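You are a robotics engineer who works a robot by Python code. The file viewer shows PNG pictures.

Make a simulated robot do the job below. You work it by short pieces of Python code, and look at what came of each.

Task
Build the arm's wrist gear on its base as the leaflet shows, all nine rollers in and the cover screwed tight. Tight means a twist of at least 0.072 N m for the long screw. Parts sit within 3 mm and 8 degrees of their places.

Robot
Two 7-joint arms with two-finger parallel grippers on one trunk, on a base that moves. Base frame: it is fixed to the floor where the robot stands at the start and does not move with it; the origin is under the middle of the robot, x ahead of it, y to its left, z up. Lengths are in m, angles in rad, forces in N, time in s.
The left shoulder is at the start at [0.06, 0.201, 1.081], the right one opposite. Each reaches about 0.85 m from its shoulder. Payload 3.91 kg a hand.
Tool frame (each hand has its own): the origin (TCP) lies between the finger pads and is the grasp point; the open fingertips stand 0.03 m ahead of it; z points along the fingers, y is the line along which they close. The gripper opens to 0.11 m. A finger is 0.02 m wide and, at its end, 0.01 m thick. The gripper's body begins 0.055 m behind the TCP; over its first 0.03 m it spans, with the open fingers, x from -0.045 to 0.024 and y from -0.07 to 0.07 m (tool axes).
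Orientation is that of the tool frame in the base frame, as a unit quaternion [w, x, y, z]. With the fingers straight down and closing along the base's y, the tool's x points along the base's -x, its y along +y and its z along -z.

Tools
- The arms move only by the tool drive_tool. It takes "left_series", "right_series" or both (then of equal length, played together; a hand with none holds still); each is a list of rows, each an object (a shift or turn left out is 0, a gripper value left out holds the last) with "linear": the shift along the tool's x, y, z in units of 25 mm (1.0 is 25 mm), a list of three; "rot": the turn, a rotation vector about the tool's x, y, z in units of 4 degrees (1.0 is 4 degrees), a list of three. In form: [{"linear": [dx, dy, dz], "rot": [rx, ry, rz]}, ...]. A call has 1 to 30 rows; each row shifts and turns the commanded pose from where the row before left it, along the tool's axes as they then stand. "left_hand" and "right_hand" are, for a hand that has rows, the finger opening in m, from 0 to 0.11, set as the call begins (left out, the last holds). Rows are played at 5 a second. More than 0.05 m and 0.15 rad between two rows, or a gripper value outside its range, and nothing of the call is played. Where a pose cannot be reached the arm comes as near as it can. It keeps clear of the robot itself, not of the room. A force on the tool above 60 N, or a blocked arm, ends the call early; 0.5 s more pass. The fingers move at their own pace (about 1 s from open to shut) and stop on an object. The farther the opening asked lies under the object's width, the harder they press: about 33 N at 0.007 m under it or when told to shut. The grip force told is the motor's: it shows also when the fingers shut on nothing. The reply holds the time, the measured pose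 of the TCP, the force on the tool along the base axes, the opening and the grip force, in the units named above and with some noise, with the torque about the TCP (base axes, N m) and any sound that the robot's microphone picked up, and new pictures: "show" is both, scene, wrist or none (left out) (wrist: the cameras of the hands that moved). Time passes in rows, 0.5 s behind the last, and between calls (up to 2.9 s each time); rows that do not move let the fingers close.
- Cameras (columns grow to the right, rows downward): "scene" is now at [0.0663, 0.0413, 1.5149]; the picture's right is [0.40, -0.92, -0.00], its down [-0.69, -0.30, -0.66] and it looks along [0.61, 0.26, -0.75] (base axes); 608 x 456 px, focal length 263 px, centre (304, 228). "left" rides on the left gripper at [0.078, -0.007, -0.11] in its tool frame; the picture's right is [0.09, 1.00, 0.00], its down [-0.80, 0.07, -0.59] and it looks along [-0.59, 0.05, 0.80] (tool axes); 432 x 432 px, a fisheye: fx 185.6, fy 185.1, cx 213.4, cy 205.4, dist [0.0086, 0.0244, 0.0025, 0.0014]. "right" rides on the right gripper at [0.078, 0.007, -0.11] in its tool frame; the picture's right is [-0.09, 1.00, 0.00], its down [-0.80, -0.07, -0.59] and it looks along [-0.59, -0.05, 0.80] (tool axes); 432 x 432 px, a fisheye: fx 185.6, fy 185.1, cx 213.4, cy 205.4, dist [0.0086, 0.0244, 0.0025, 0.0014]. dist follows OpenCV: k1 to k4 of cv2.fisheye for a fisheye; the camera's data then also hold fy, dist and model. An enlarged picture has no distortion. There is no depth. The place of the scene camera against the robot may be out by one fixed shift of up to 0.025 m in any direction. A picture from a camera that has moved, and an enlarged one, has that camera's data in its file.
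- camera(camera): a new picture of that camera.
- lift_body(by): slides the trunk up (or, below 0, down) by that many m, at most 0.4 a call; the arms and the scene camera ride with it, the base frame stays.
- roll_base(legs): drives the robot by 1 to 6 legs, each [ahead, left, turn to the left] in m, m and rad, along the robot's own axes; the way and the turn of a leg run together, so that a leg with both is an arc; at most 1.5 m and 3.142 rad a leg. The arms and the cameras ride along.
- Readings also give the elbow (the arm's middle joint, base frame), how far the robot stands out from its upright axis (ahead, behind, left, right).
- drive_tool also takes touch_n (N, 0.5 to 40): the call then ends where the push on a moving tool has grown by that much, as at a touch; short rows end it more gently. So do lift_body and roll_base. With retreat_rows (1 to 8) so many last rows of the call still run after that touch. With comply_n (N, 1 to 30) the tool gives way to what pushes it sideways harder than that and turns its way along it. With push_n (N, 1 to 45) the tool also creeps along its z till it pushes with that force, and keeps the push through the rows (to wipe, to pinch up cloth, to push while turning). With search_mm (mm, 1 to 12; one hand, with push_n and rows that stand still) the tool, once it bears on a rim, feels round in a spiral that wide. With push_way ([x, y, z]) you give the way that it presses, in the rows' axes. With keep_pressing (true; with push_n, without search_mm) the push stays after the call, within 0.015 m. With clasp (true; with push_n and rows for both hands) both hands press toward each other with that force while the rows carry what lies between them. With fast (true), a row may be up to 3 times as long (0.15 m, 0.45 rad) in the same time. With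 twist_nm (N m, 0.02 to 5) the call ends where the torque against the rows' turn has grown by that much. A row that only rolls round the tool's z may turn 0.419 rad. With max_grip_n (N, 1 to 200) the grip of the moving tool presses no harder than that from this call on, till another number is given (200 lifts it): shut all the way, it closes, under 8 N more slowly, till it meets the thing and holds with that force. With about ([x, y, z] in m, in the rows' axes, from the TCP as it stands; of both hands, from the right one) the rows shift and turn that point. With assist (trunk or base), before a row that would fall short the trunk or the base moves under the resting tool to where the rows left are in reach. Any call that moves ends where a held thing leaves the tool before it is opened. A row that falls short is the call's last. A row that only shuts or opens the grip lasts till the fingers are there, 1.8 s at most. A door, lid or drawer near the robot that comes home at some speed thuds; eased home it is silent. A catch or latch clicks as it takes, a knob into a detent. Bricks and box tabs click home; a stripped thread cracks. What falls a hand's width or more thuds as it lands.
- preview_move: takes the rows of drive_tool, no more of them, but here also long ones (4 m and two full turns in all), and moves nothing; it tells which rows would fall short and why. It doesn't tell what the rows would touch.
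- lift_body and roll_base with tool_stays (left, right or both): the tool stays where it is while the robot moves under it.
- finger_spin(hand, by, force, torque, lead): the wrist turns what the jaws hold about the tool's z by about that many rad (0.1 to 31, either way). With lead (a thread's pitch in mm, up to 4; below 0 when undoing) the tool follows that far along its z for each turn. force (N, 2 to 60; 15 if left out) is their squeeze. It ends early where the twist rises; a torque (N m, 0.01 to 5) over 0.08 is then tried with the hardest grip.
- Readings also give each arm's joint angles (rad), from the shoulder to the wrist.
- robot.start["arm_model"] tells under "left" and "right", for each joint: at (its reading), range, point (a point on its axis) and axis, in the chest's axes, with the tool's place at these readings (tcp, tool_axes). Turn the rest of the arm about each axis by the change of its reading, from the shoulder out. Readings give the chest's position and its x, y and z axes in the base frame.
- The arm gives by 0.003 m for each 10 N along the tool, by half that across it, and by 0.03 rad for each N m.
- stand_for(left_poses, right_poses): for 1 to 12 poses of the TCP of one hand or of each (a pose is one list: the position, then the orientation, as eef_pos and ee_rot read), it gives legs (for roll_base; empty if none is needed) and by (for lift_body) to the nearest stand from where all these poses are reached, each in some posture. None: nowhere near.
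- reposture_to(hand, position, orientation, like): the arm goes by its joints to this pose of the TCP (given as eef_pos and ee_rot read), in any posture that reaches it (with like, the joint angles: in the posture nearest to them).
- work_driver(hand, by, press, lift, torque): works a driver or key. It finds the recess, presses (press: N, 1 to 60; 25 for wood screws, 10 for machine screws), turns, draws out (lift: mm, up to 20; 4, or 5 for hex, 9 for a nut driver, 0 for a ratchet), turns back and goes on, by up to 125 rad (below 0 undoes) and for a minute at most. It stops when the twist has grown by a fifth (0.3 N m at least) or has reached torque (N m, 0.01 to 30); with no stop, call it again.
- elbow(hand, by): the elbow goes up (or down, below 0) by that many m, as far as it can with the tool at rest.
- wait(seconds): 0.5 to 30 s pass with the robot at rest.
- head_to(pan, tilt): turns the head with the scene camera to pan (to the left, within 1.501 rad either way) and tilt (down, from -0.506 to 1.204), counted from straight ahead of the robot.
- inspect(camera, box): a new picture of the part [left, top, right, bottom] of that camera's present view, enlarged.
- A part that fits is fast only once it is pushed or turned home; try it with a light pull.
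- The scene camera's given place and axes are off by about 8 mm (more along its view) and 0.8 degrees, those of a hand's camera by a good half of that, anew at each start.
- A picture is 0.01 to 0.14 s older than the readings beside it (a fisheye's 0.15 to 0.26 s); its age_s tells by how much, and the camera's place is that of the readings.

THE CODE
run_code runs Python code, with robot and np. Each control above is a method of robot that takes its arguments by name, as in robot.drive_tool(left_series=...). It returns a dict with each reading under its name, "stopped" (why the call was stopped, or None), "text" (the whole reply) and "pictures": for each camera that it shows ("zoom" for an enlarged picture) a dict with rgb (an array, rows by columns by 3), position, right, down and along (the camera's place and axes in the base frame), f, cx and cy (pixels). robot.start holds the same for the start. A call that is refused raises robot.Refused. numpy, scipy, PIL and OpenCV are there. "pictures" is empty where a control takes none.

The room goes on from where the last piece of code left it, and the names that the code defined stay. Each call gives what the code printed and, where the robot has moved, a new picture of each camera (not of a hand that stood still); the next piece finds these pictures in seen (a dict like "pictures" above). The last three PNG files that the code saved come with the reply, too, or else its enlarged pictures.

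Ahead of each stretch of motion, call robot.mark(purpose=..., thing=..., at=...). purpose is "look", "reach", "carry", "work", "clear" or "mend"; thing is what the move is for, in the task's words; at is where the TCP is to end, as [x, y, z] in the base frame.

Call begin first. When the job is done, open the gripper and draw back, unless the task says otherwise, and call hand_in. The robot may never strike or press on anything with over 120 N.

Request:
begin()

```text
The code runs in /workdir/runs/start0.
t: 0.0
left_eef_pos: [0.4559, 0.3405, 1.0497]
left_ee_rot: [0.0, 0.0, 1.0, 0.0]
left_ft_force: [0.4, 0.3, -0.1]
left_torque: [-0.02, -0.02, 0.02]
left_grip_width: 0.1101
left_gripper_force: 0.1
left_joint angles: [0.117, 0.323, -0.077, 1.602, -0.347, 1.169, -0.059]
left_elbow: [0.1675, 0.3227, 1.3777]
right_eef_pos: [0.4382, -0.0859, 1.1189]
right_ee_rot: [0.0, 0.001, 1.0, 0.0]
right_ft_force: [0.1, 0.3, -0.3]
right_torque: [0.0, -0.02, 0.0]
right_grip_width: 0.1101
right_gripper_force: 0.2
right_joint angles: [-0.065, 0.459, 0.569, 1.56, -0.532, 1.428, 0.752]
right_elbow: [0.2055, -0.2943, 1.3678]
trunk travel left (down, up): [-0.525, 0.065]
robot x, y, heading: [0.0023, 0.0006, -0.0]
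stands out: [0.501, 0.287, 0.411, 0.373]
chest position: [0.0025, 0.0, 1.0808]
chest axes: [[1.0, 0.0, -0.0018], [0.0, 1.0, -0.0005], [0.0018, 0.0005, 1.0]]
head pan, tilt: [0.41, 0.845]
at 0 s; pictures: scene, right, left
```

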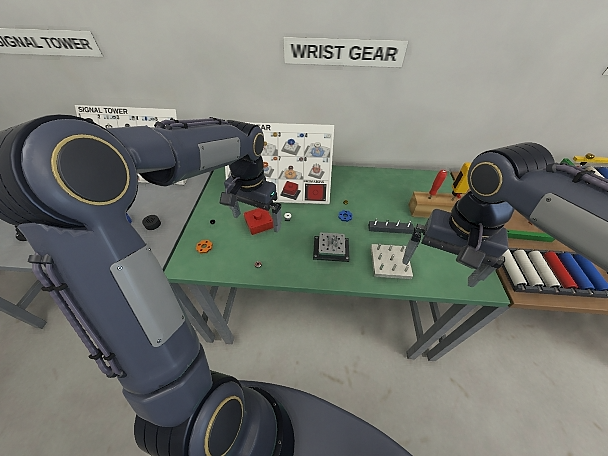

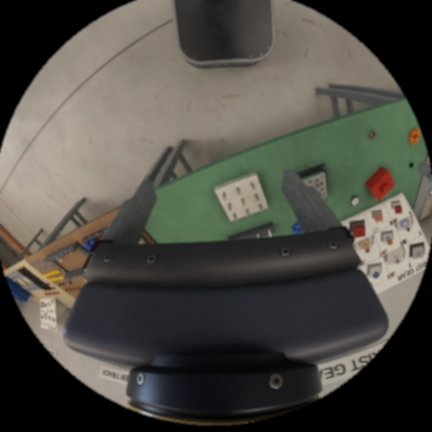

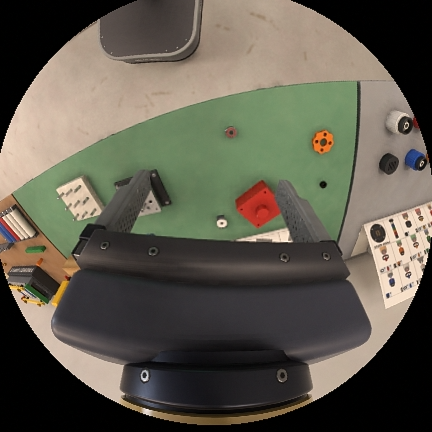

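```python
import numpy as np, cv2, json
from PIL import Image
print(robot.start.keys())
print({k:(v if k!='rgb' else v.shape) for k,v in robot.start['pictures']['scene'].items()})
print({k:(v if k!='rgb' else v.shape) for k,v in robot.start['pictures']['left'].items()})
print(robot.start['arm_model'])
r=robot.inspect(camera='scene',box=[235,115,345,210])
z=r['pictures']['zoom']; print({k:(v if k!='rgb' else v.shape) for k,v in z.items()})
r=robot.inspect(camera='scene',box=[180,190,320,295])
r=robot.inspect(camera='scene',box=[300,170,460,290])
```

```text
dict_keys(['stopped', 'text', 't', 'left_eef_pos', 'left_ee_rot', 'left_ft_force', 'left_torque', 'left_grip_width', 'left_gripper_force', 'left_joint angles', 'left_elbow', 'right_eef_pos', 'right_ee_rot', 'right_ft_force', 'right_torque', 'right_grip_width', 'right_gripper_force', 'right_joint angles', 'right_elbow', 'trunk travel left (down, up)', 'robot x, y, heading', 'stands out', 'chest position', 'chest axes', 'head pan, tilt', 'pictures', 'arm_model'])
{'position': array([0.0663, 0.0413, 1.5149]), 'right': array([ 3.980e-01, -9.174e-01, -3.000e-04]), 'down': array([-0.6875, -0.2981, -0.6622]), 'along': array([ 0.6074,  0.2638, -0.7493]), 'f': 263.3, 'cx': 304.0, 'cy': 228.0, 'age_s': 0.021, 'rgb': (456, 608, 3)}
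{'position': array([0.3783, 0.3332, 1.1601]), 'right': array([-8.88e-02,  9.96e-01,  2.00e-04]), 'down': array([0.8016, 0.0713, 0.5935]), 'along': array([ 0.5911,  0.0529, -0.8048]), 'f': 185.6, 'cx': 213.4, 'cy': 205.4, 'fy': 185.1, 'dist': array([0.0086, 0.0244, 0.0025, 0.0014]), 'model': 'fisheye', 'age_s': 0.213, 'rgb': (432, 432, 3)}
{'left': {'at': [0.11641, 0.32341, -0.07714, 1.60256, -0.3475, 1.16989, -0.05934], 'range': [[-2.25147, 2.25147], [-1.46608, 2.05949], [-2.56563, 2.56563], [0.03491, 2.6529], [-2.86234, 2.86234], [-2.00713, 2.00713], [-3.00197, 3.00197]], 'point': [[0.0583, 0.1458, -0.1508], [0.058, 0.2009, 0.0004], [0.0899, 0.2373, 0.0895], [0.1642, 0.3224, 0.2974], [0.2561, 0.3279, 0.2587], [0.4513, 0.3395, 0.1765], [0.4515, 0.3396, 0.1065]], 'axis': [[-0.0017, 0.3425, 0.9395], [-0.1155, 0.9332, -0.3404], [-0.3141, -0.3594, -0.8788], [-0.1877, 0.9308, -0.3136], [-0.9202, -0.0549, 0.3876], [-0.0594, 0.9982, 0.0004], [-0.0029, -0.0006, 1.0]], 'slides': [False, False, False, False, False, False, False], 'tcp': [0.4519, 0.3396, -0.0285], 'tool_axes': [[-1.0, -0.0002, -0.0029], [-0.0002, 1.0, 0.0006], [0.0029, 0.0006, -1.0]]}, 'right': {'at': [-0.06493, 0.45937, 0.5688, 1.55998, -0.53233, 1.42838, 0.75241], 'range': [[-2.25147, 2.25147], [-1.46608, 2.05949], [-2.56563, 2.56563], [0.03491, 2.6529], [-2.86234, 2.86234], [-2.00713, 2.00713], [-3.00197, 3.00197]], 'point': [[0.0583, -0.1467, -0.1509], [0.058, -0.2019, 0.0002], [0.1027, -0.2304, 0.0867], [0.2071, -0.2968, 0.2884], [0.2793, -0.2293, 0.2745], [0.4329, -0.0859, 0.245], [0.4331, -0.0858, 0.175]], 'axis': [[0.0017, 0.3433, -0.9392], [-0.0655, 0.9372, 0.3425], [0.4409, -0.2807, 0.8525], [-0.5373, 0.6783, 0.5012], [0.7237, 0.6759, -0.139], [-0.6827, 0.7307, -0.0015], [0.0032, 0.0009, -1.0]], 'slides':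 [False, False, False, False, False, False, False], 'tcp': [0.4335, -0.0857, 0.04], 'tool_axes': [[-1.0, 0.001, -0.0032], [0.001, 1.0, 0.0009], [0.0032, 0.0009, -1.0]]}}
{'position': array([0.0663, 0.0413, 1.5149]), 'right': array([ 3.980e-01, -9.174e-01, -3.000e-04]), 'down': array([-0.6875, -0.2981, -0.6622]), 'along': array([ 0.6074,  0.2638, -0.7493]), 'f': 1263.7, 'cx': 371.2, 'cy': 542.4, 'age_s': 0.021, 'rgb': (456, 608, 3)}
at 0 s; pictures: 002_zoom.png, 003_zoom.png, 004_zoom.png
```

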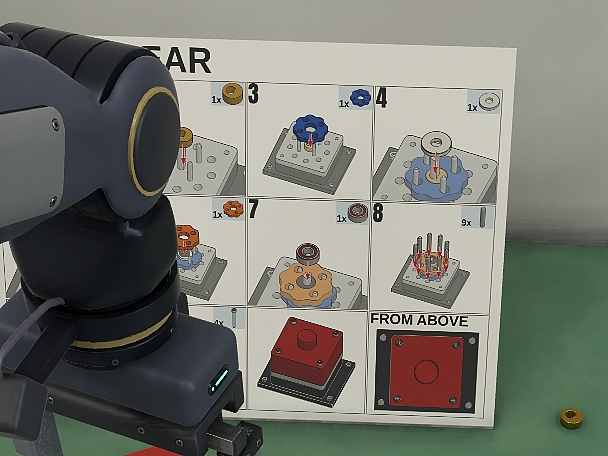

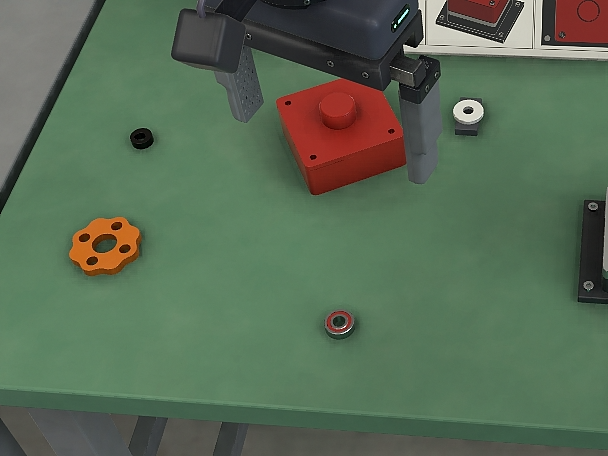

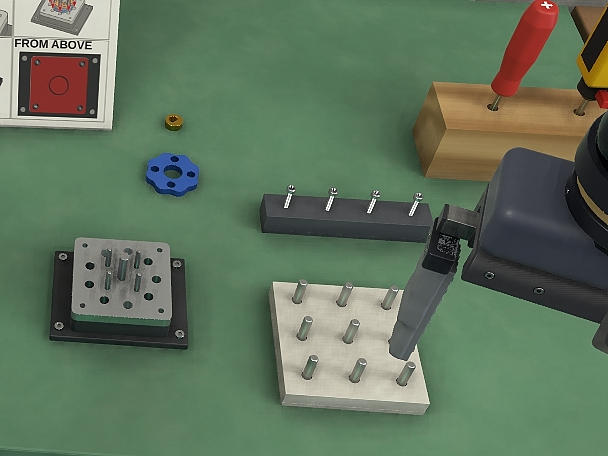

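```python
def zoom(cam,box):
    return robot.inspect(camera=cam,box=box)['pictures']['zoom']
z=zoom('right',[335,185,432,300])
Image.fromarray(z['rgb']).rotate(180).resize((z['rgb'].shape[1]*2,z['rgb'].shape[0]*2),Image.LANCZOS).save('a.png')
z=zoom('scene',[305,222,357,268]);Image.fromarray(z['rgb']).resize((1216,912),Image.LANCZOS).save('b.png')
z=zoom('scene',[275,125,335,170]);Image.fromarray(z['rgb']).resize((1216,912),Image.LANCZOS).save('c.png')
```

```text
at 0 s; pictures: a.png, b.png, c.png
```

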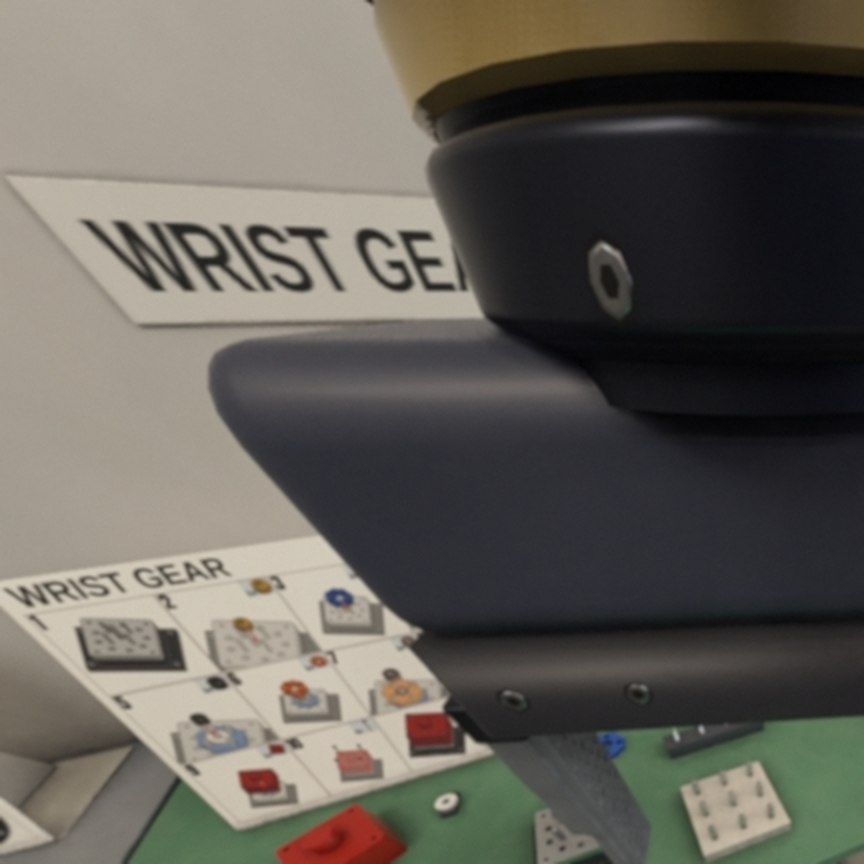

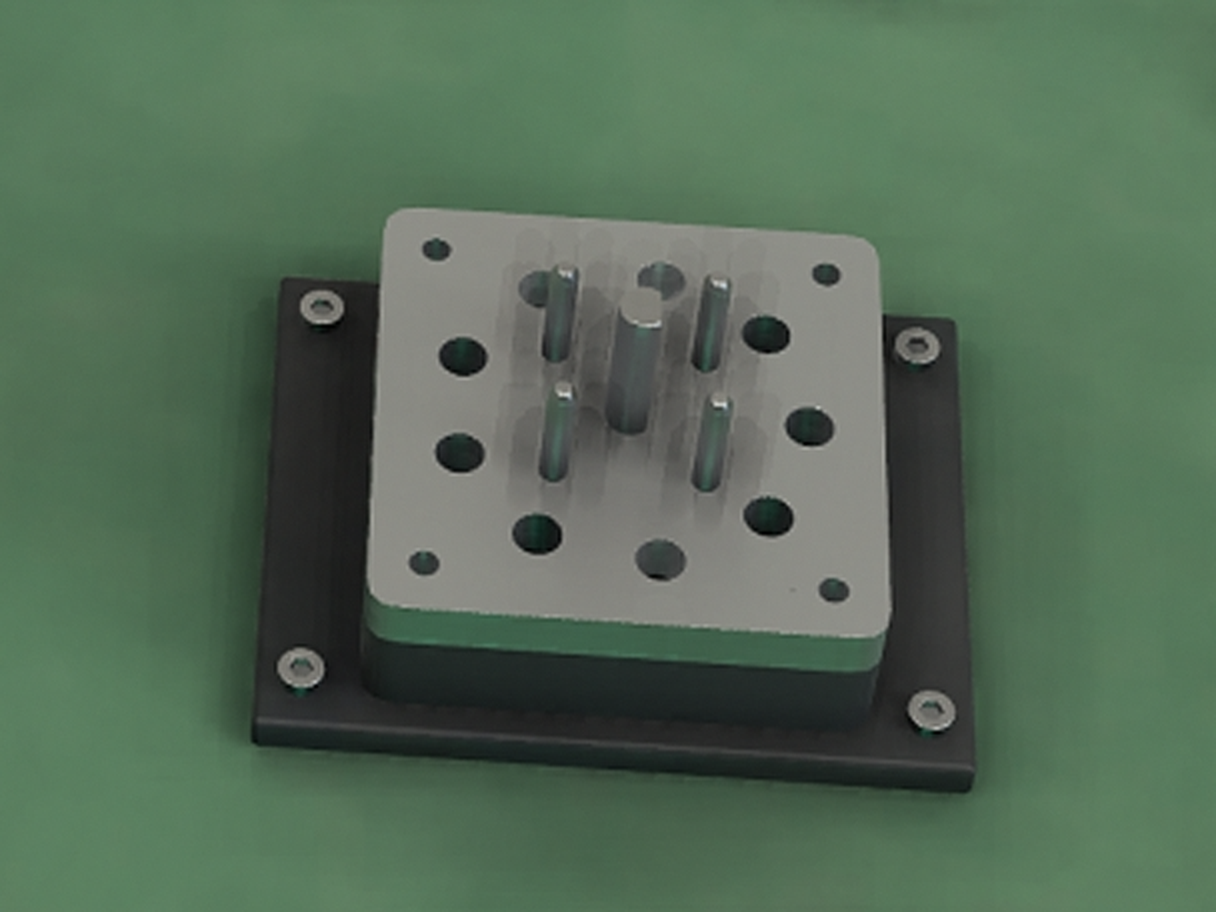

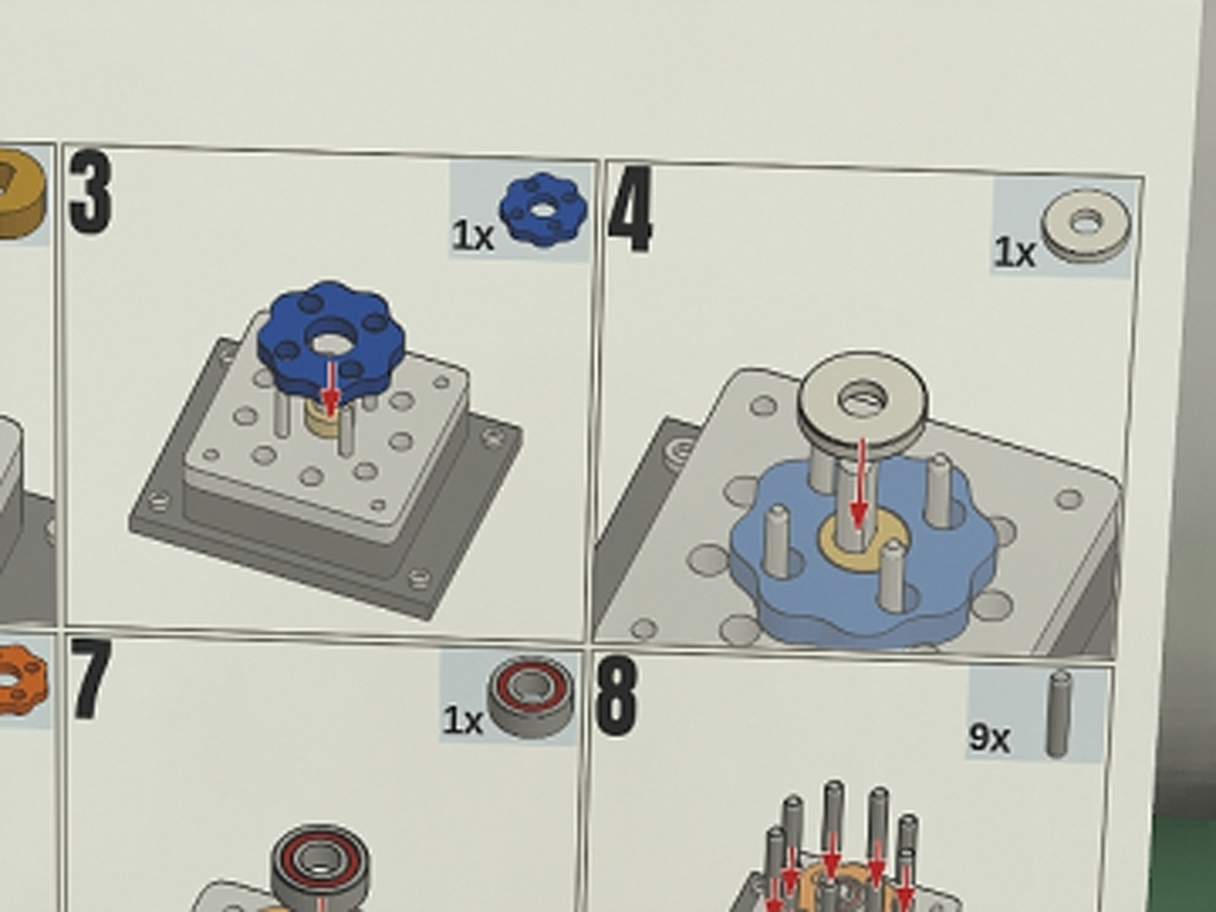

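```python
def zs(cam,box,name,s=2):
    z=zoom(cam,box)
    im=Image.fromarray(z['rgb']); im.resize((int(im.width*s),int(im.height*s)),Image.BICUBIC).save(name)
    return z
z=zs('scene',[272,155,334,205],'a.png')
z=zs('scene',[400,150,520,240],'b.png')
z=zs('scene',[326,190,366,226],'c.png')
```

```text
at 0 s; pictures: a.png, b.png, c.png
```

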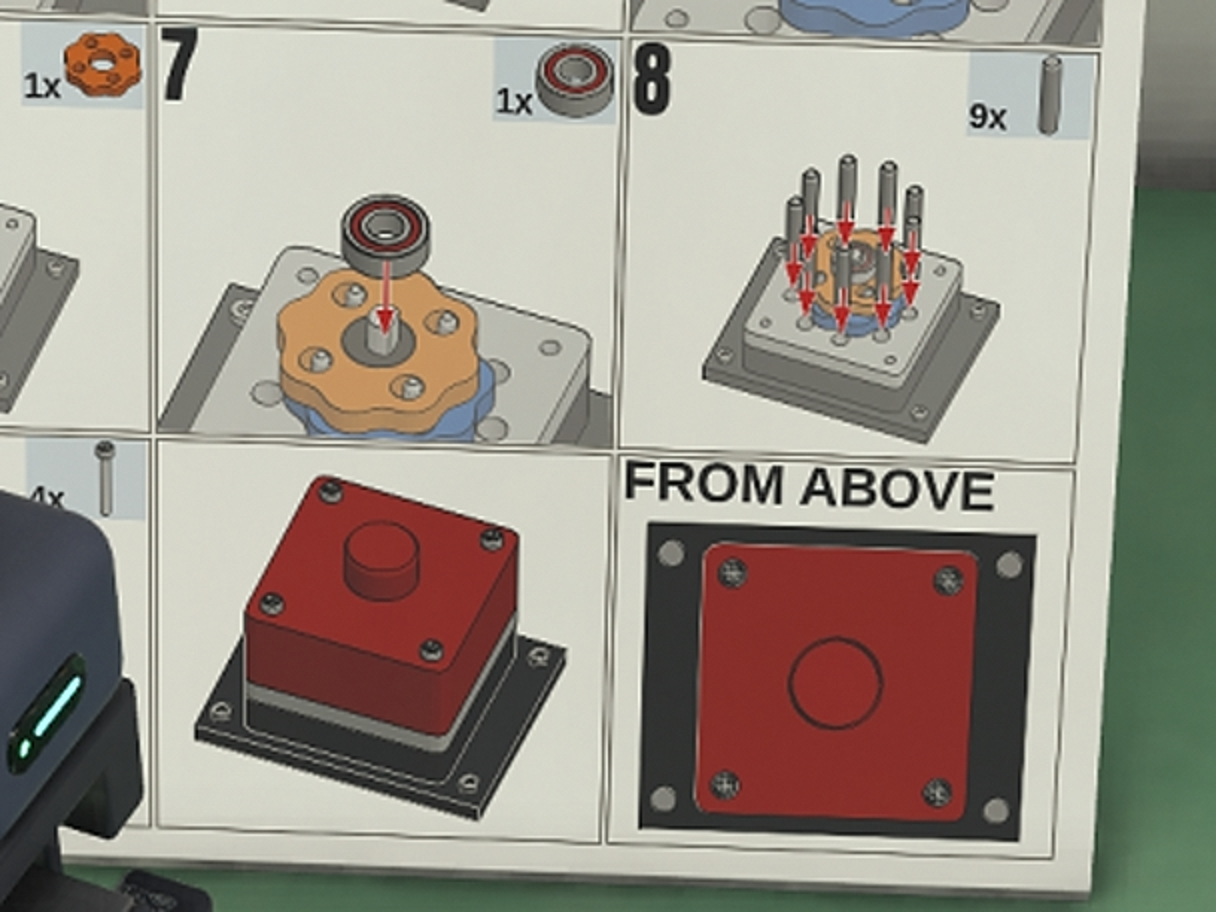

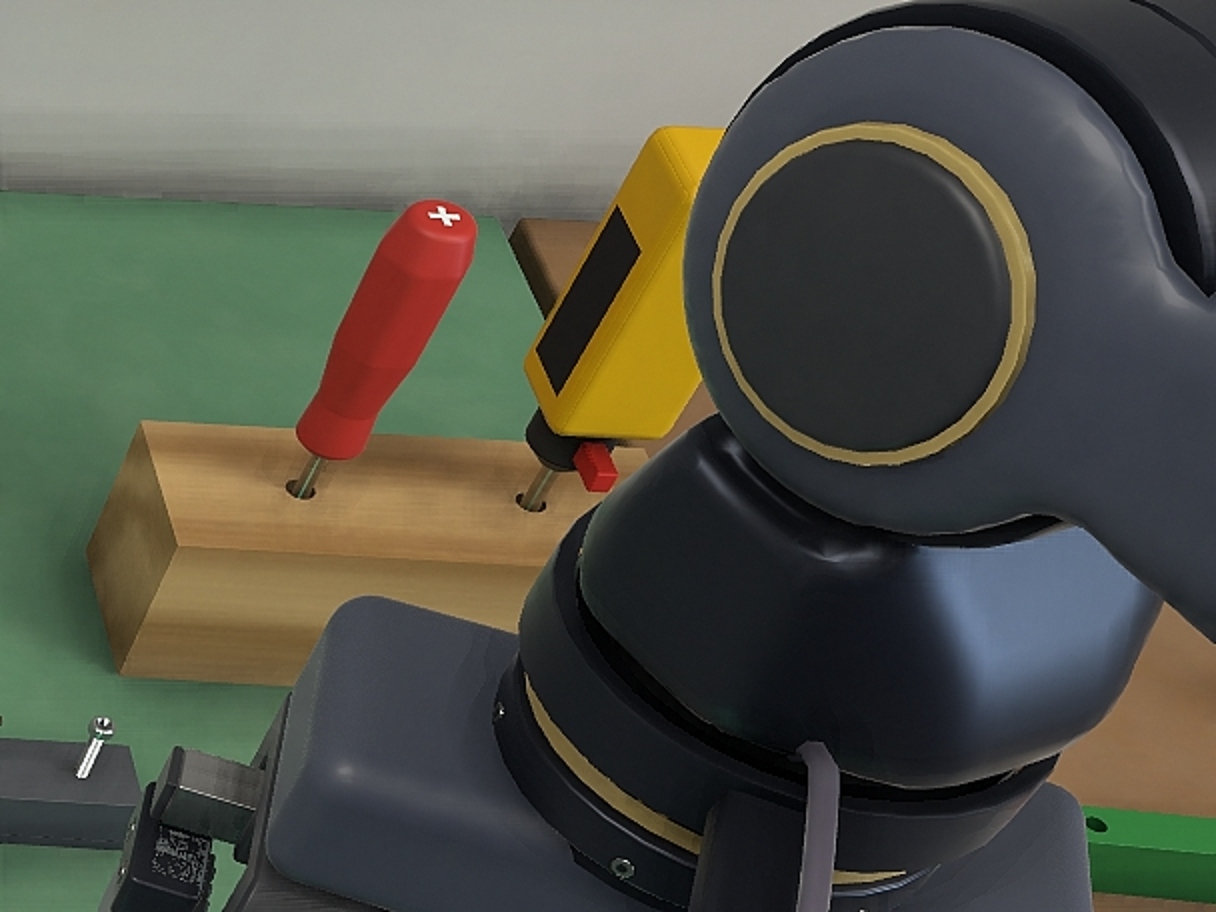

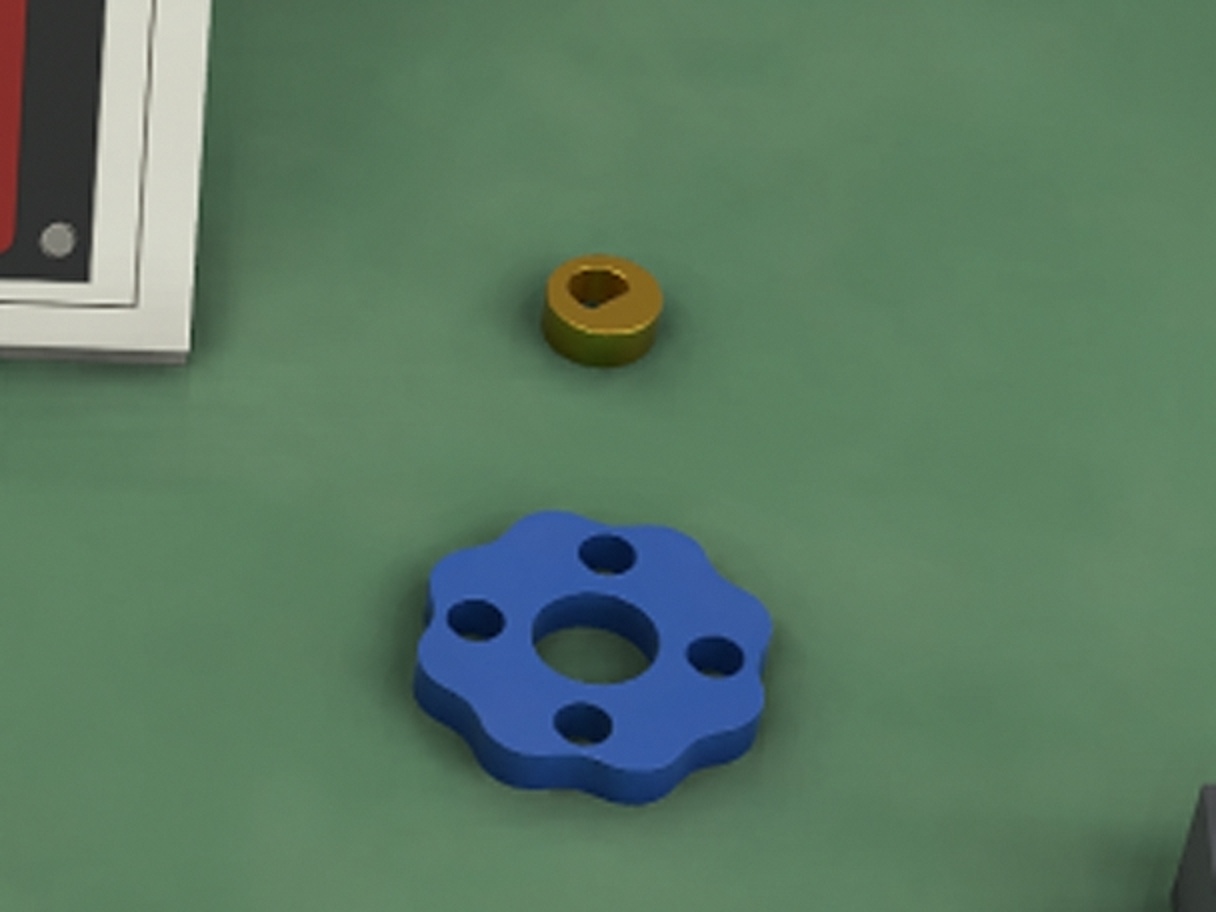

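```python
z=zs('scene',[185,212,235,258],'a.png')
z=zs('scene',[238,198,298,240],'b.png')
z=zs('scene',[362,212,422,282],'c.png')
```

```text
at 0 s; pictures: a.png, b.png, c.png
```

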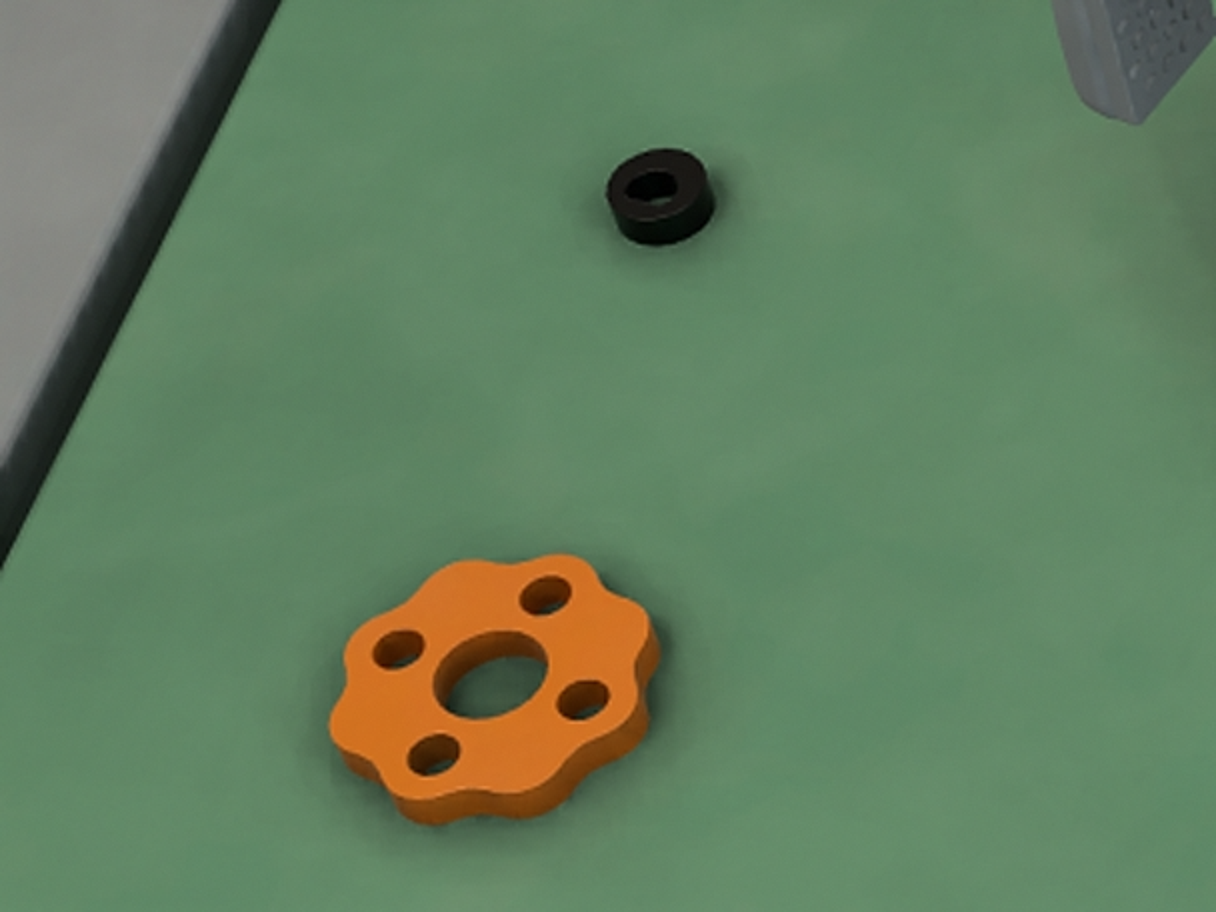

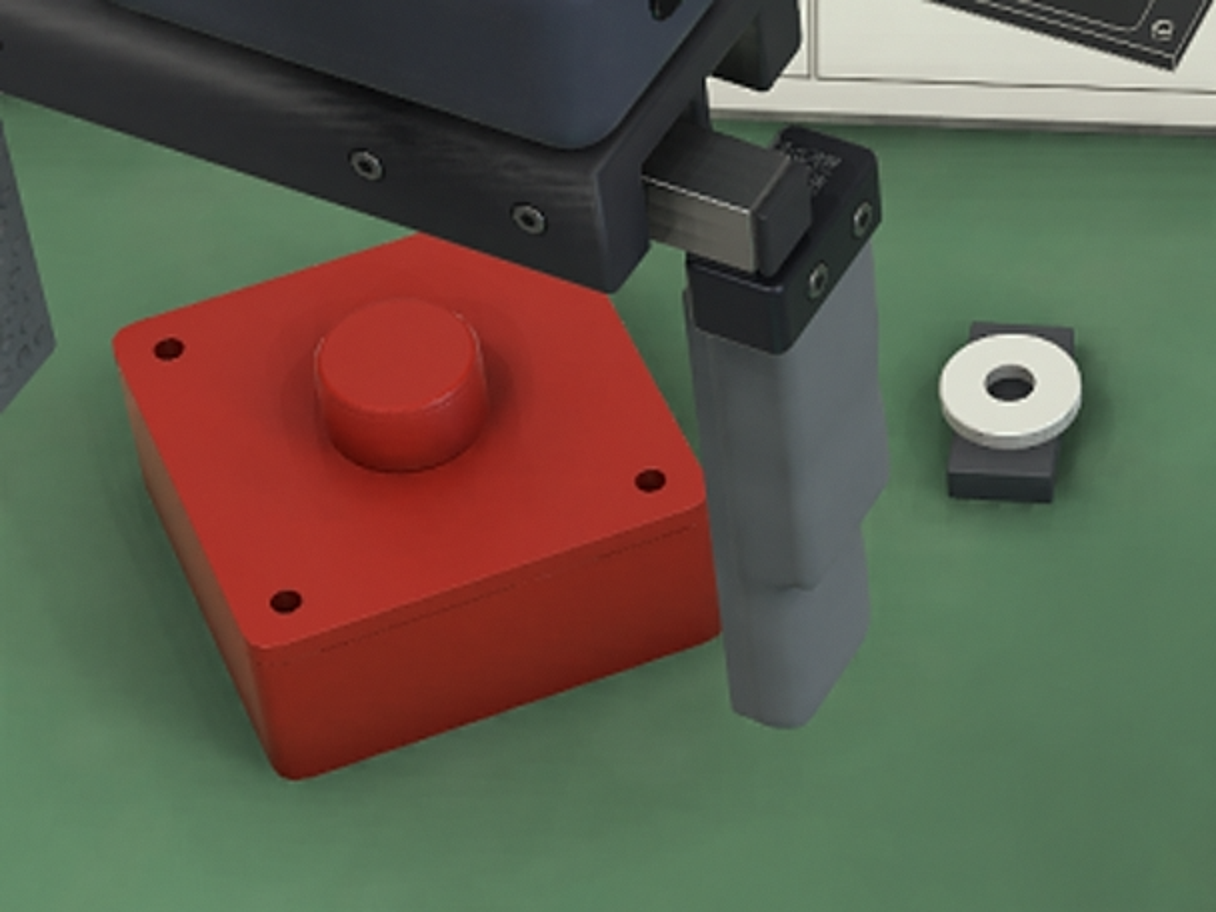

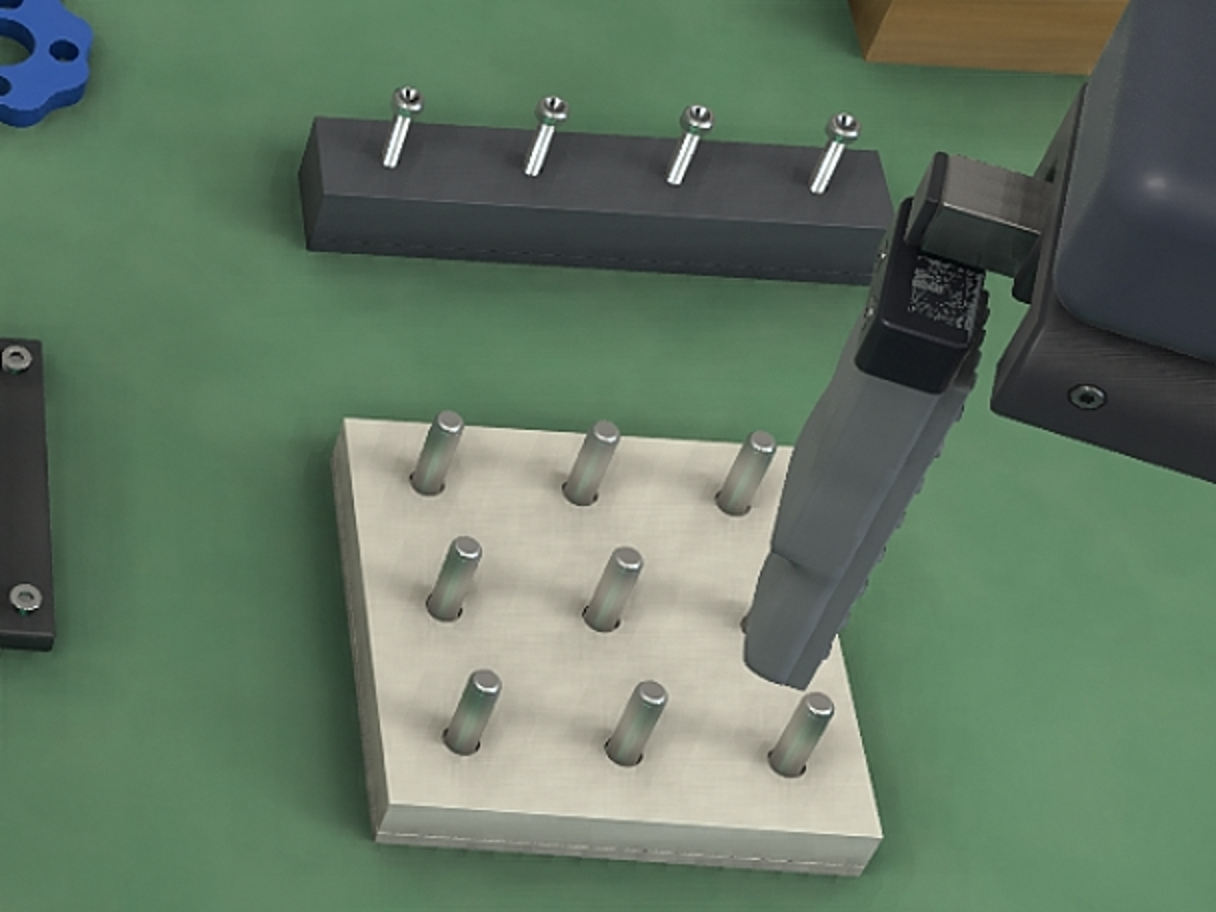

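```python
def ray(p,u,v):
    if p.get('model')=='fisheye':
        K=np.array([[p['f'],0,p['cx']],[0,p['fy'],p['cy']],[0,0,1.]])
        x,y=(u-p['cx'])/p['f'],(v-p['cy'])/p['fy']
        td=np.hypot(x,y); k=p['dist']; t=td
        for _ in range(20):
            t=td/(1+k[0]*t**2+k[1]*t**4+k[2]*t**6+k[3]*t**8)
        d=np.array([x/td*np.sin(t),y/td*np.sin(t),np.cos(t)])
    else:
        d=np.array([(u-p['cx'])/p['f'],(v-p['cy'])/p.get('fy',p['f']),1.])
    d=d[0]*np.array(p['right'])+d[1]*np.array(p['down'])+d[2]*np.array(p['along'])
    return np.array(p['position']),d/np.linalg.norm(d)
def proj(p,X):
    X=np.asarray(X,float)-np.array(p['position'])
    c=np.stack([X@np.array(p['right']),X@np.array(p['down']),X@np.array(p['along'])],-1)
    if p.get('model')=='fisheye':
        r=np.hypot(c[...,0],c[...,1]); t=np.arctan2(r,c[...,2]); k=p['dist']
        td=t*(1+k[0]*t**2+k[1]*t**4+k[2]*t**6+k[3]*t**8)
        return np.stack([p['cx']+p['f']*td*c[...,0]/r,p['cy']+p['fy']*td*c[...,1]/r],-1)
    return np.stack([p['cx']+p['f']*c[...,0]/c[...,2],p['cy']+p.get('fy',p['f'])*c[...,1]/c[...,2]],-1)
def hit(p,u,v,z):
    o,d=ray(p,u,v); return o+d*(z-o[2])/d[2]
def tri(rays):
    A=np.zeros((3,3));b=np.zeros(3)
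    for o,d in rays:
        M=np.eye(3)-np.outer(d,d);A+=M;b+=M@o
    X=np.linalg.solve(A,b)
    return X,[np.linalg.norm((np.eye(3)-np.outer(d,d))@(X-o)) for o,d in rays]
def info(p): return {k:(v if k!='rgb' else v.shape) for k,v in p.items()}
L1=zs('left',[195,110,345,240],'a.png'); print(info(L1))
L2=zs('left',[45,150,185,240],'b.png'); print(info(L2))
R1=zs('right',[205,150,345,250],'c.png'); print(info(R1))
```

```text
{'position': array([0.3783, 0.3332, 1.1601]), 'right': array([-8.88e-02,  9.96e-01,  2.00e-04]), 'down': array([0.8016, 0.0713, 0.5935]), 'along': array([ 0.5911,  0.0529, -0.8048]), 'f': 413.3, 'cx': 44.7, 'cy': 310.0, 'age_s': 0.213, 'rgb': (432, 432, 3)}
{'position': array([0.3783, 0.3332, 1.1601]), 'right': array([-8.88e-02,  9.96e-01,  2.00e-04]), 'down': array([0.8016, 0.0713, 0.5935]), 'along': array([ 0.5911,  0.0529, -0.8048]), 'f': 386.4, 'cx': 491.4, 'cy': 247.4, 'age_s': 0.213, 'rgb': (432, 432, 3)}
{'position': array([ 0.3606, -0.0781,  1.228 ]), 'right': array([8.95e-02, 9.96e-01, 6.00e-04]), 'down': array([ 0.8026, -0.0725,  0.5921]), 'along': array([ 0.5898, -0.0525, -0.8058]), 'f': 469.2, 'cx': 21.6, 'cy': 233.6, 'age_s': 0.215, 'rgb': (432, 432, 3)}
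at 0 s; pictures: a.png, b.png, c.png
```

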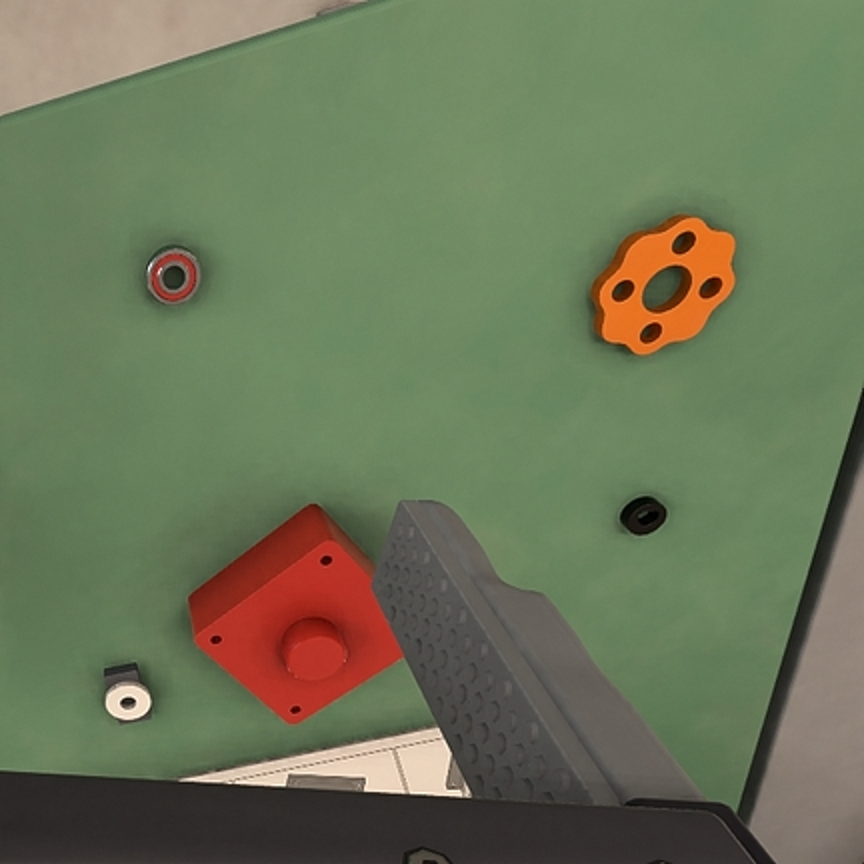

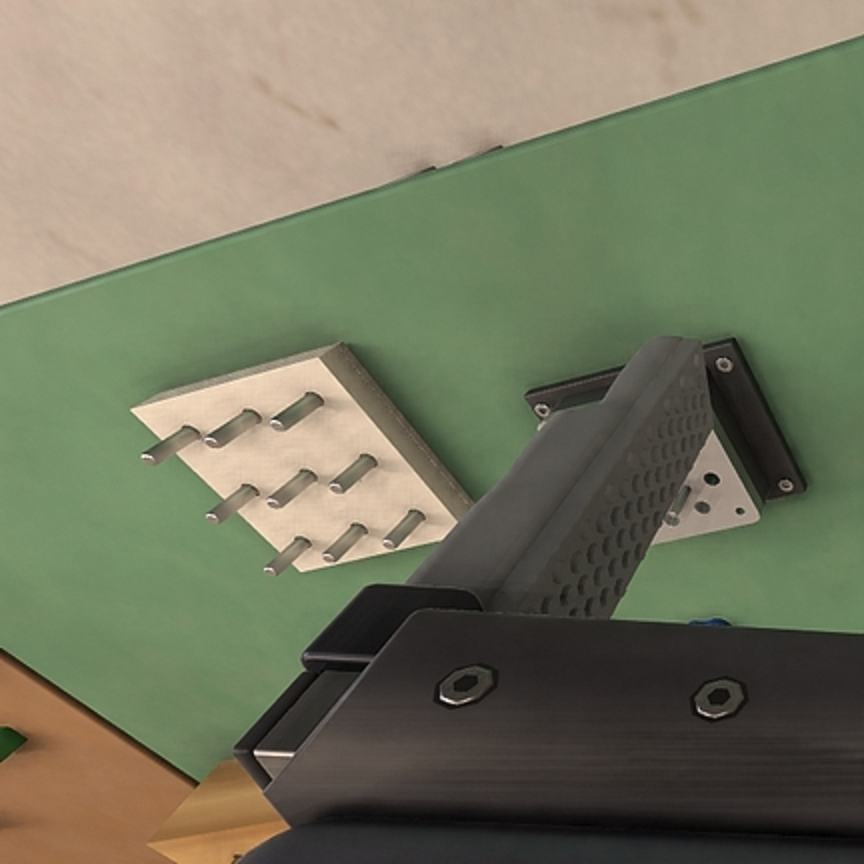

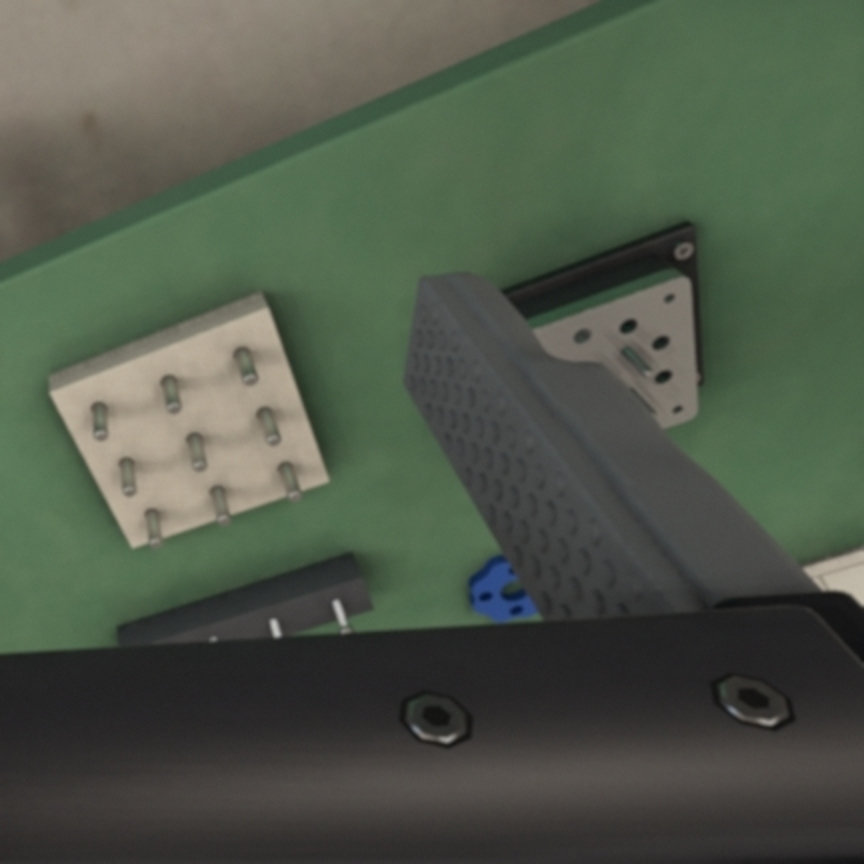

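```python
S0=robot.start['pictures']['scene']
Sb=zoom('scene',[305,222,357,268])
So=zoom('scene',[185,212,235,258])
Sc=zoom('scene',[238,198,298,240])
St=zoom('scene',[362,212,422,282])
Sbl=zoom('scene',[326,190,366,226])
Sbe=zoom('scene',[180,190,320,295])
def R(p,u,v,s=2): return ray(p,u/s,v/s)
P={}
P['bearing']=tri([R(L1,173,277),R(Sbe,339.5,321,1)])
P['orange']=tri([R(L1,667,288),R(So,490,674)])
P['black']=tri([R(L1,645,517),R(So,657,185)])
P['washer']=tri([R(L1,128,702),R(Sc,1010,383)])
P['cover_h1']=tri([R(L1,326,560),R(Sc,286,601)])
P['cover_h2']=tri([R(L1,216,639),R(Sc,650,480)])
P['base_bolt_nl']=tri([R(L2,724,364),R(Sb,301,666),R(R1,684,250)])
P['base_bolt_nl LR']=tri([R(L2,724,364),R(R1,684,250)])
P['base_bolt_fl']=tri([R(L2,786,485),R(Sb,321,307)])
P['base_hole_fl']=tri([R(L2,740,511),R(Sb,436,249),R(R1,677,408)])
P['base_hole_fl LR']=tri([R(L2,740,511),R(R1,677,408)])
P['roller_nl']=tri([R(L2,277,425),R(St,485,680),R(R1,250,379)])
P['roller_nl LR']=tri([R(L2,277,425),R(R1,250,379)])
P['roller_nr LR']=tri([R(L2,148,458),R(R1,100,435)])
P['tray_nr LR']=tri([R(L2,131,409),R(R1,51,390)])
for k,v in P.items(): print(k,np.round(v[0],4),np.round(v[1],4))
```

```text
bearing [0.4701 0.3834 0.7586] [0.0045 0.0045]
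orange [0.4592 0.6117 0.7528] [0.0023 0.0023]
black [0.5864 0.6749 0.7341] [0.0033 0.0033]
washer [0.7053 0.3857 0.7824] [0.0079 0.0079]
cover_h1 [0.6108 0.4909 0.763 ] [0.0052 0.0052]
cover_h2 [0.6444 0.4285 0.7949] [0.0072 0.0072]
base_bolt_nl [0.5697 0.2153 0.7908] [0.0058 0.0122 0.0068]
base_bolt_nl LR [0.5727 0.216  0.7978] [0.0002 0.0002]
base_bolt_fl [0.6486 0.241  0.7812] [0.009 0.009]
base_hole_fl [0.6457 0.2216 0.8168] [0.0064 0.0128 0.0065]
base_hole_fl LR [0.6495 0.2229 0.822 ] [0. 0.]
roller_nl [6.036e-01 5.000e-04 8.239e-01] [0.0079 0.0144 0.0068]
roller_nl LR [0.6078 0.0022 0.8306] [0.0006 0.0006]
roller_nr LR [ 0.6347 -0.0731  0.83  ] [0.0005 0.0005]
tray_nr LR [ 0.6225 -0.0971  0.8036] [0.0012 0.0012]
at 0 s; pictures: 020_zoom.png, 021_zoom.png, 022_zoom.png
```

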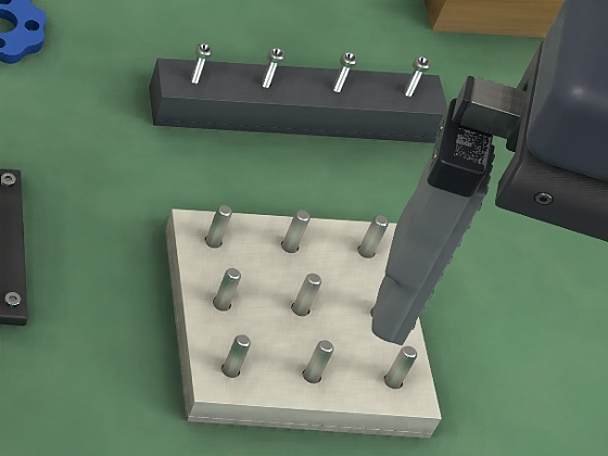

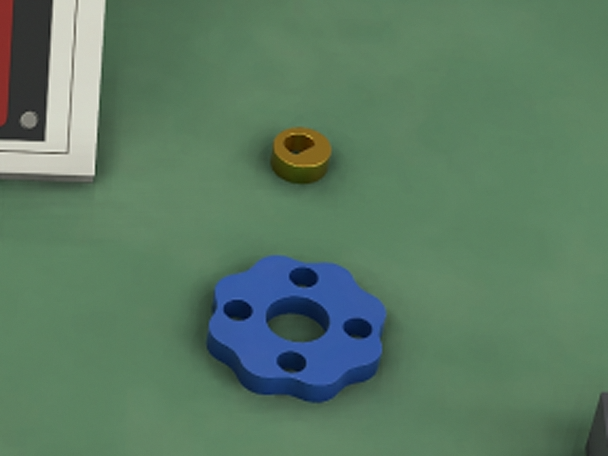

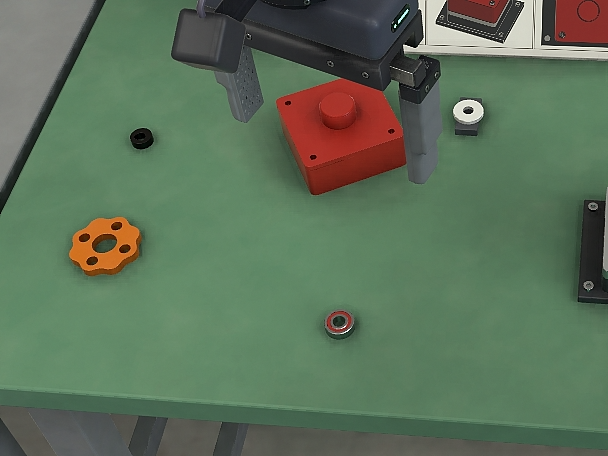

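```python
from scipy.optimize import least_squares
from scipy.spatial.transform import Rotation as Rot
def corr(p,c):
    # c: 3 shift (camera axes, m) + 3 rotvec (camera axes)
    q=dict(p); M=np.stack([p['right'],p['down'],p['along']],1).astype(float)
    U,_,Vt=np.linalg.svd(M); M=U@Vt
    q['position']=np.array(p['position'])+M@c[:3]
    M2=M@Rot.from_rotvec(c[3:6]).as_matrix()
    q['right'],q['down'],q['along']=M2.T
    return q
obs=[('bearing','L',L1,173,277),('bearing','S',Sbe,679,642),('orange','L',L1,667,288),('orange','S',So,490,674),
('black','L',L1,645,517),('black','S',So,657,185),('washer','L',L1,128,702),('washer','S',Sc,1010,383),
('ch1','L',L1,326,560),('ch1','S',Sc,286,601),('ch2','L',L1,216,639),('ch2','S',Sc,650,480),
('bnl','L',L2,724,364),('bnl','S',Sb,301,666),('bnl','R',R1,684,250),('bfl','L',L2,786,485),('bfl','S',Sb,321,307),
('bnr','L',L2,543,410),('bnr','S',Sb,931,709),
('hfl','L',L2,740,511),('hfl','S',Sb,436,249),('hfl','R',R1,677,408),('hnl','S',Sb,424,562),('hnl','R',R1,669,298),
('rnl','L',L2,277,425),('rnl','S',St,485,680),('rnl','R',R1,250,379),('rnr','L',L2,148,458),('rnr','R',R1,100,435),('rnr','S',St,818,703),
('rfl','L',L2,390,542),('rfl','S',St,450,420),('rfl','R',R1,295,496),
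('tnr','L',L2,131,409),('tnr','R',R1,51,390),('tnr','S',St,882,836)]
names=sorted(set(o[0] for o in obs))
X0=np.array([tri([R(o[2],o[3],o[4]) for o in obs if o[0]==n])[0] for n in names])
def res(x):
    C={'S':x[:6],'L':x[6:12],'R':x[12:18]}; X=dict(zip(names,x[18:].reshape(-1,3)))
    r=[]
    for n,c,p,u,v in obs: r+=list((proj(corr(p,C[c]),X[n])-np.array([u,v])/2)/0.6)
    r+=list(C['S'][:3]/0.015)+list(C['S'][3:]/0.01)
    for c in 'LR': r+=list(C[c][:3]/0.003)+list(C[c][3:]/0.006)
    r+=[(X['orange'][2]-X['black'][2])/0.001,(X['orange'][2]-X['bearing'][2])/0.001,(X['ch1'][2]-X['ch2'][2])/0.0003,(X['bnl'][2]-X['bfl'][2])/.0003,(X['bnl'][2]-X['bnr'][2])/.0003,(X['rnl'][2]-X['rnr'][2])/.0003,(X['rnl'][2]-X['rfl'][2])/.0003,(X['hnl'][2]-X['hfl'][2])/.0003,(X['orange'][2]-X['bnl'][2])/.003]
    return np.array(r)
s=least_squares(res,np.r_[np.zeros(18),X0.ravel()],x_scale=0.01)
print(np.round(s.x[:18].reshape(3,6),4),np.sqrt(np.mean(s.fun**2)))
for n,X in zip(names,s.x[18:].reshape(-1,3)): print(n,np.round(X,4))
CS=s.x[:6].copy()
S0c=corr(S0,CS); print(S0c['position'])
zt=0.787
for n,(u,v,z) in dict(fl=(163,278,zt),fr=(511,303,zt),br=(451,171,zt),brass=(345.5,202,zt+.008),blue=(345.5,215.5,zt+.008),drvhole=(429.6,198.2,zt+.06),edrv=(452.4,199.4,zt+.06),s1=(375,222,zt+.045),s4=(408,224,zt+.045),leafR=(330,203,zt)).items():
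    print(n,np.round(hit(S0c,u,v,z),4))
```

```text
[[ 0.0029 -0.0206 -0.0015 -0.0031 -0.001  -0.0111]
 [ 0.     -0.0005 -0.0004 -0.0027 -0.0002  0.005 ]
 [-0.0001 -0.0003  0.0006 -0.0006 -0.0019 -0.0016]] 0.38825095823473943
bearing [0.4656 0.377  0.794 ]
bfl [0.6489 0.2426 0.7954]
black [0.5606 0.6322 0.7944]
bnl [0.5738 0.2157 0.7954]
bnr [0.6097 0.1143 0.7953]
ch1 [0.5821 0.4666 0.8215]
ch2 [0.6344 0.422  0.8215]
hfl [0.6503 0.2223 0.8203]
hnl [0.5854 0.1991 0.8203]
orange [0.4524 0.5871 0.7943]
rfl [0.6831 0.028  0.8292]
rnl [0.6076 0.0014 0.8292]
rnr [ 0.6341 -0.0737  0.8292]
tnr [ 0.6227 -0.0988  0.802 ]
washer [0.7042 0.3849 0.7968]
[0.08070298 0.04441449 1.52967782]
fl [0.2978 0.6304 0.787 ]
fr [ 0.6603 -0.3869  0.787 ]
br [ 1.2836 -0.1759  0.787 ]
brass [0.8704 0.2055 0.795 ]
blue [0.7973 0.1817 0.795 ]
drvhole [ 0.9685 -0.0946  0.847 ]
edrv [ 0.9977 -0.1754  0.847 ]
s1 [0.774  0.0676 0.832 ]
s4 [ 0.8132 -0.0429  0.832 ]
leafR [0.847  0.2633 0.787 ]
at 0 s; pictures: none, as the robot has not moved
```

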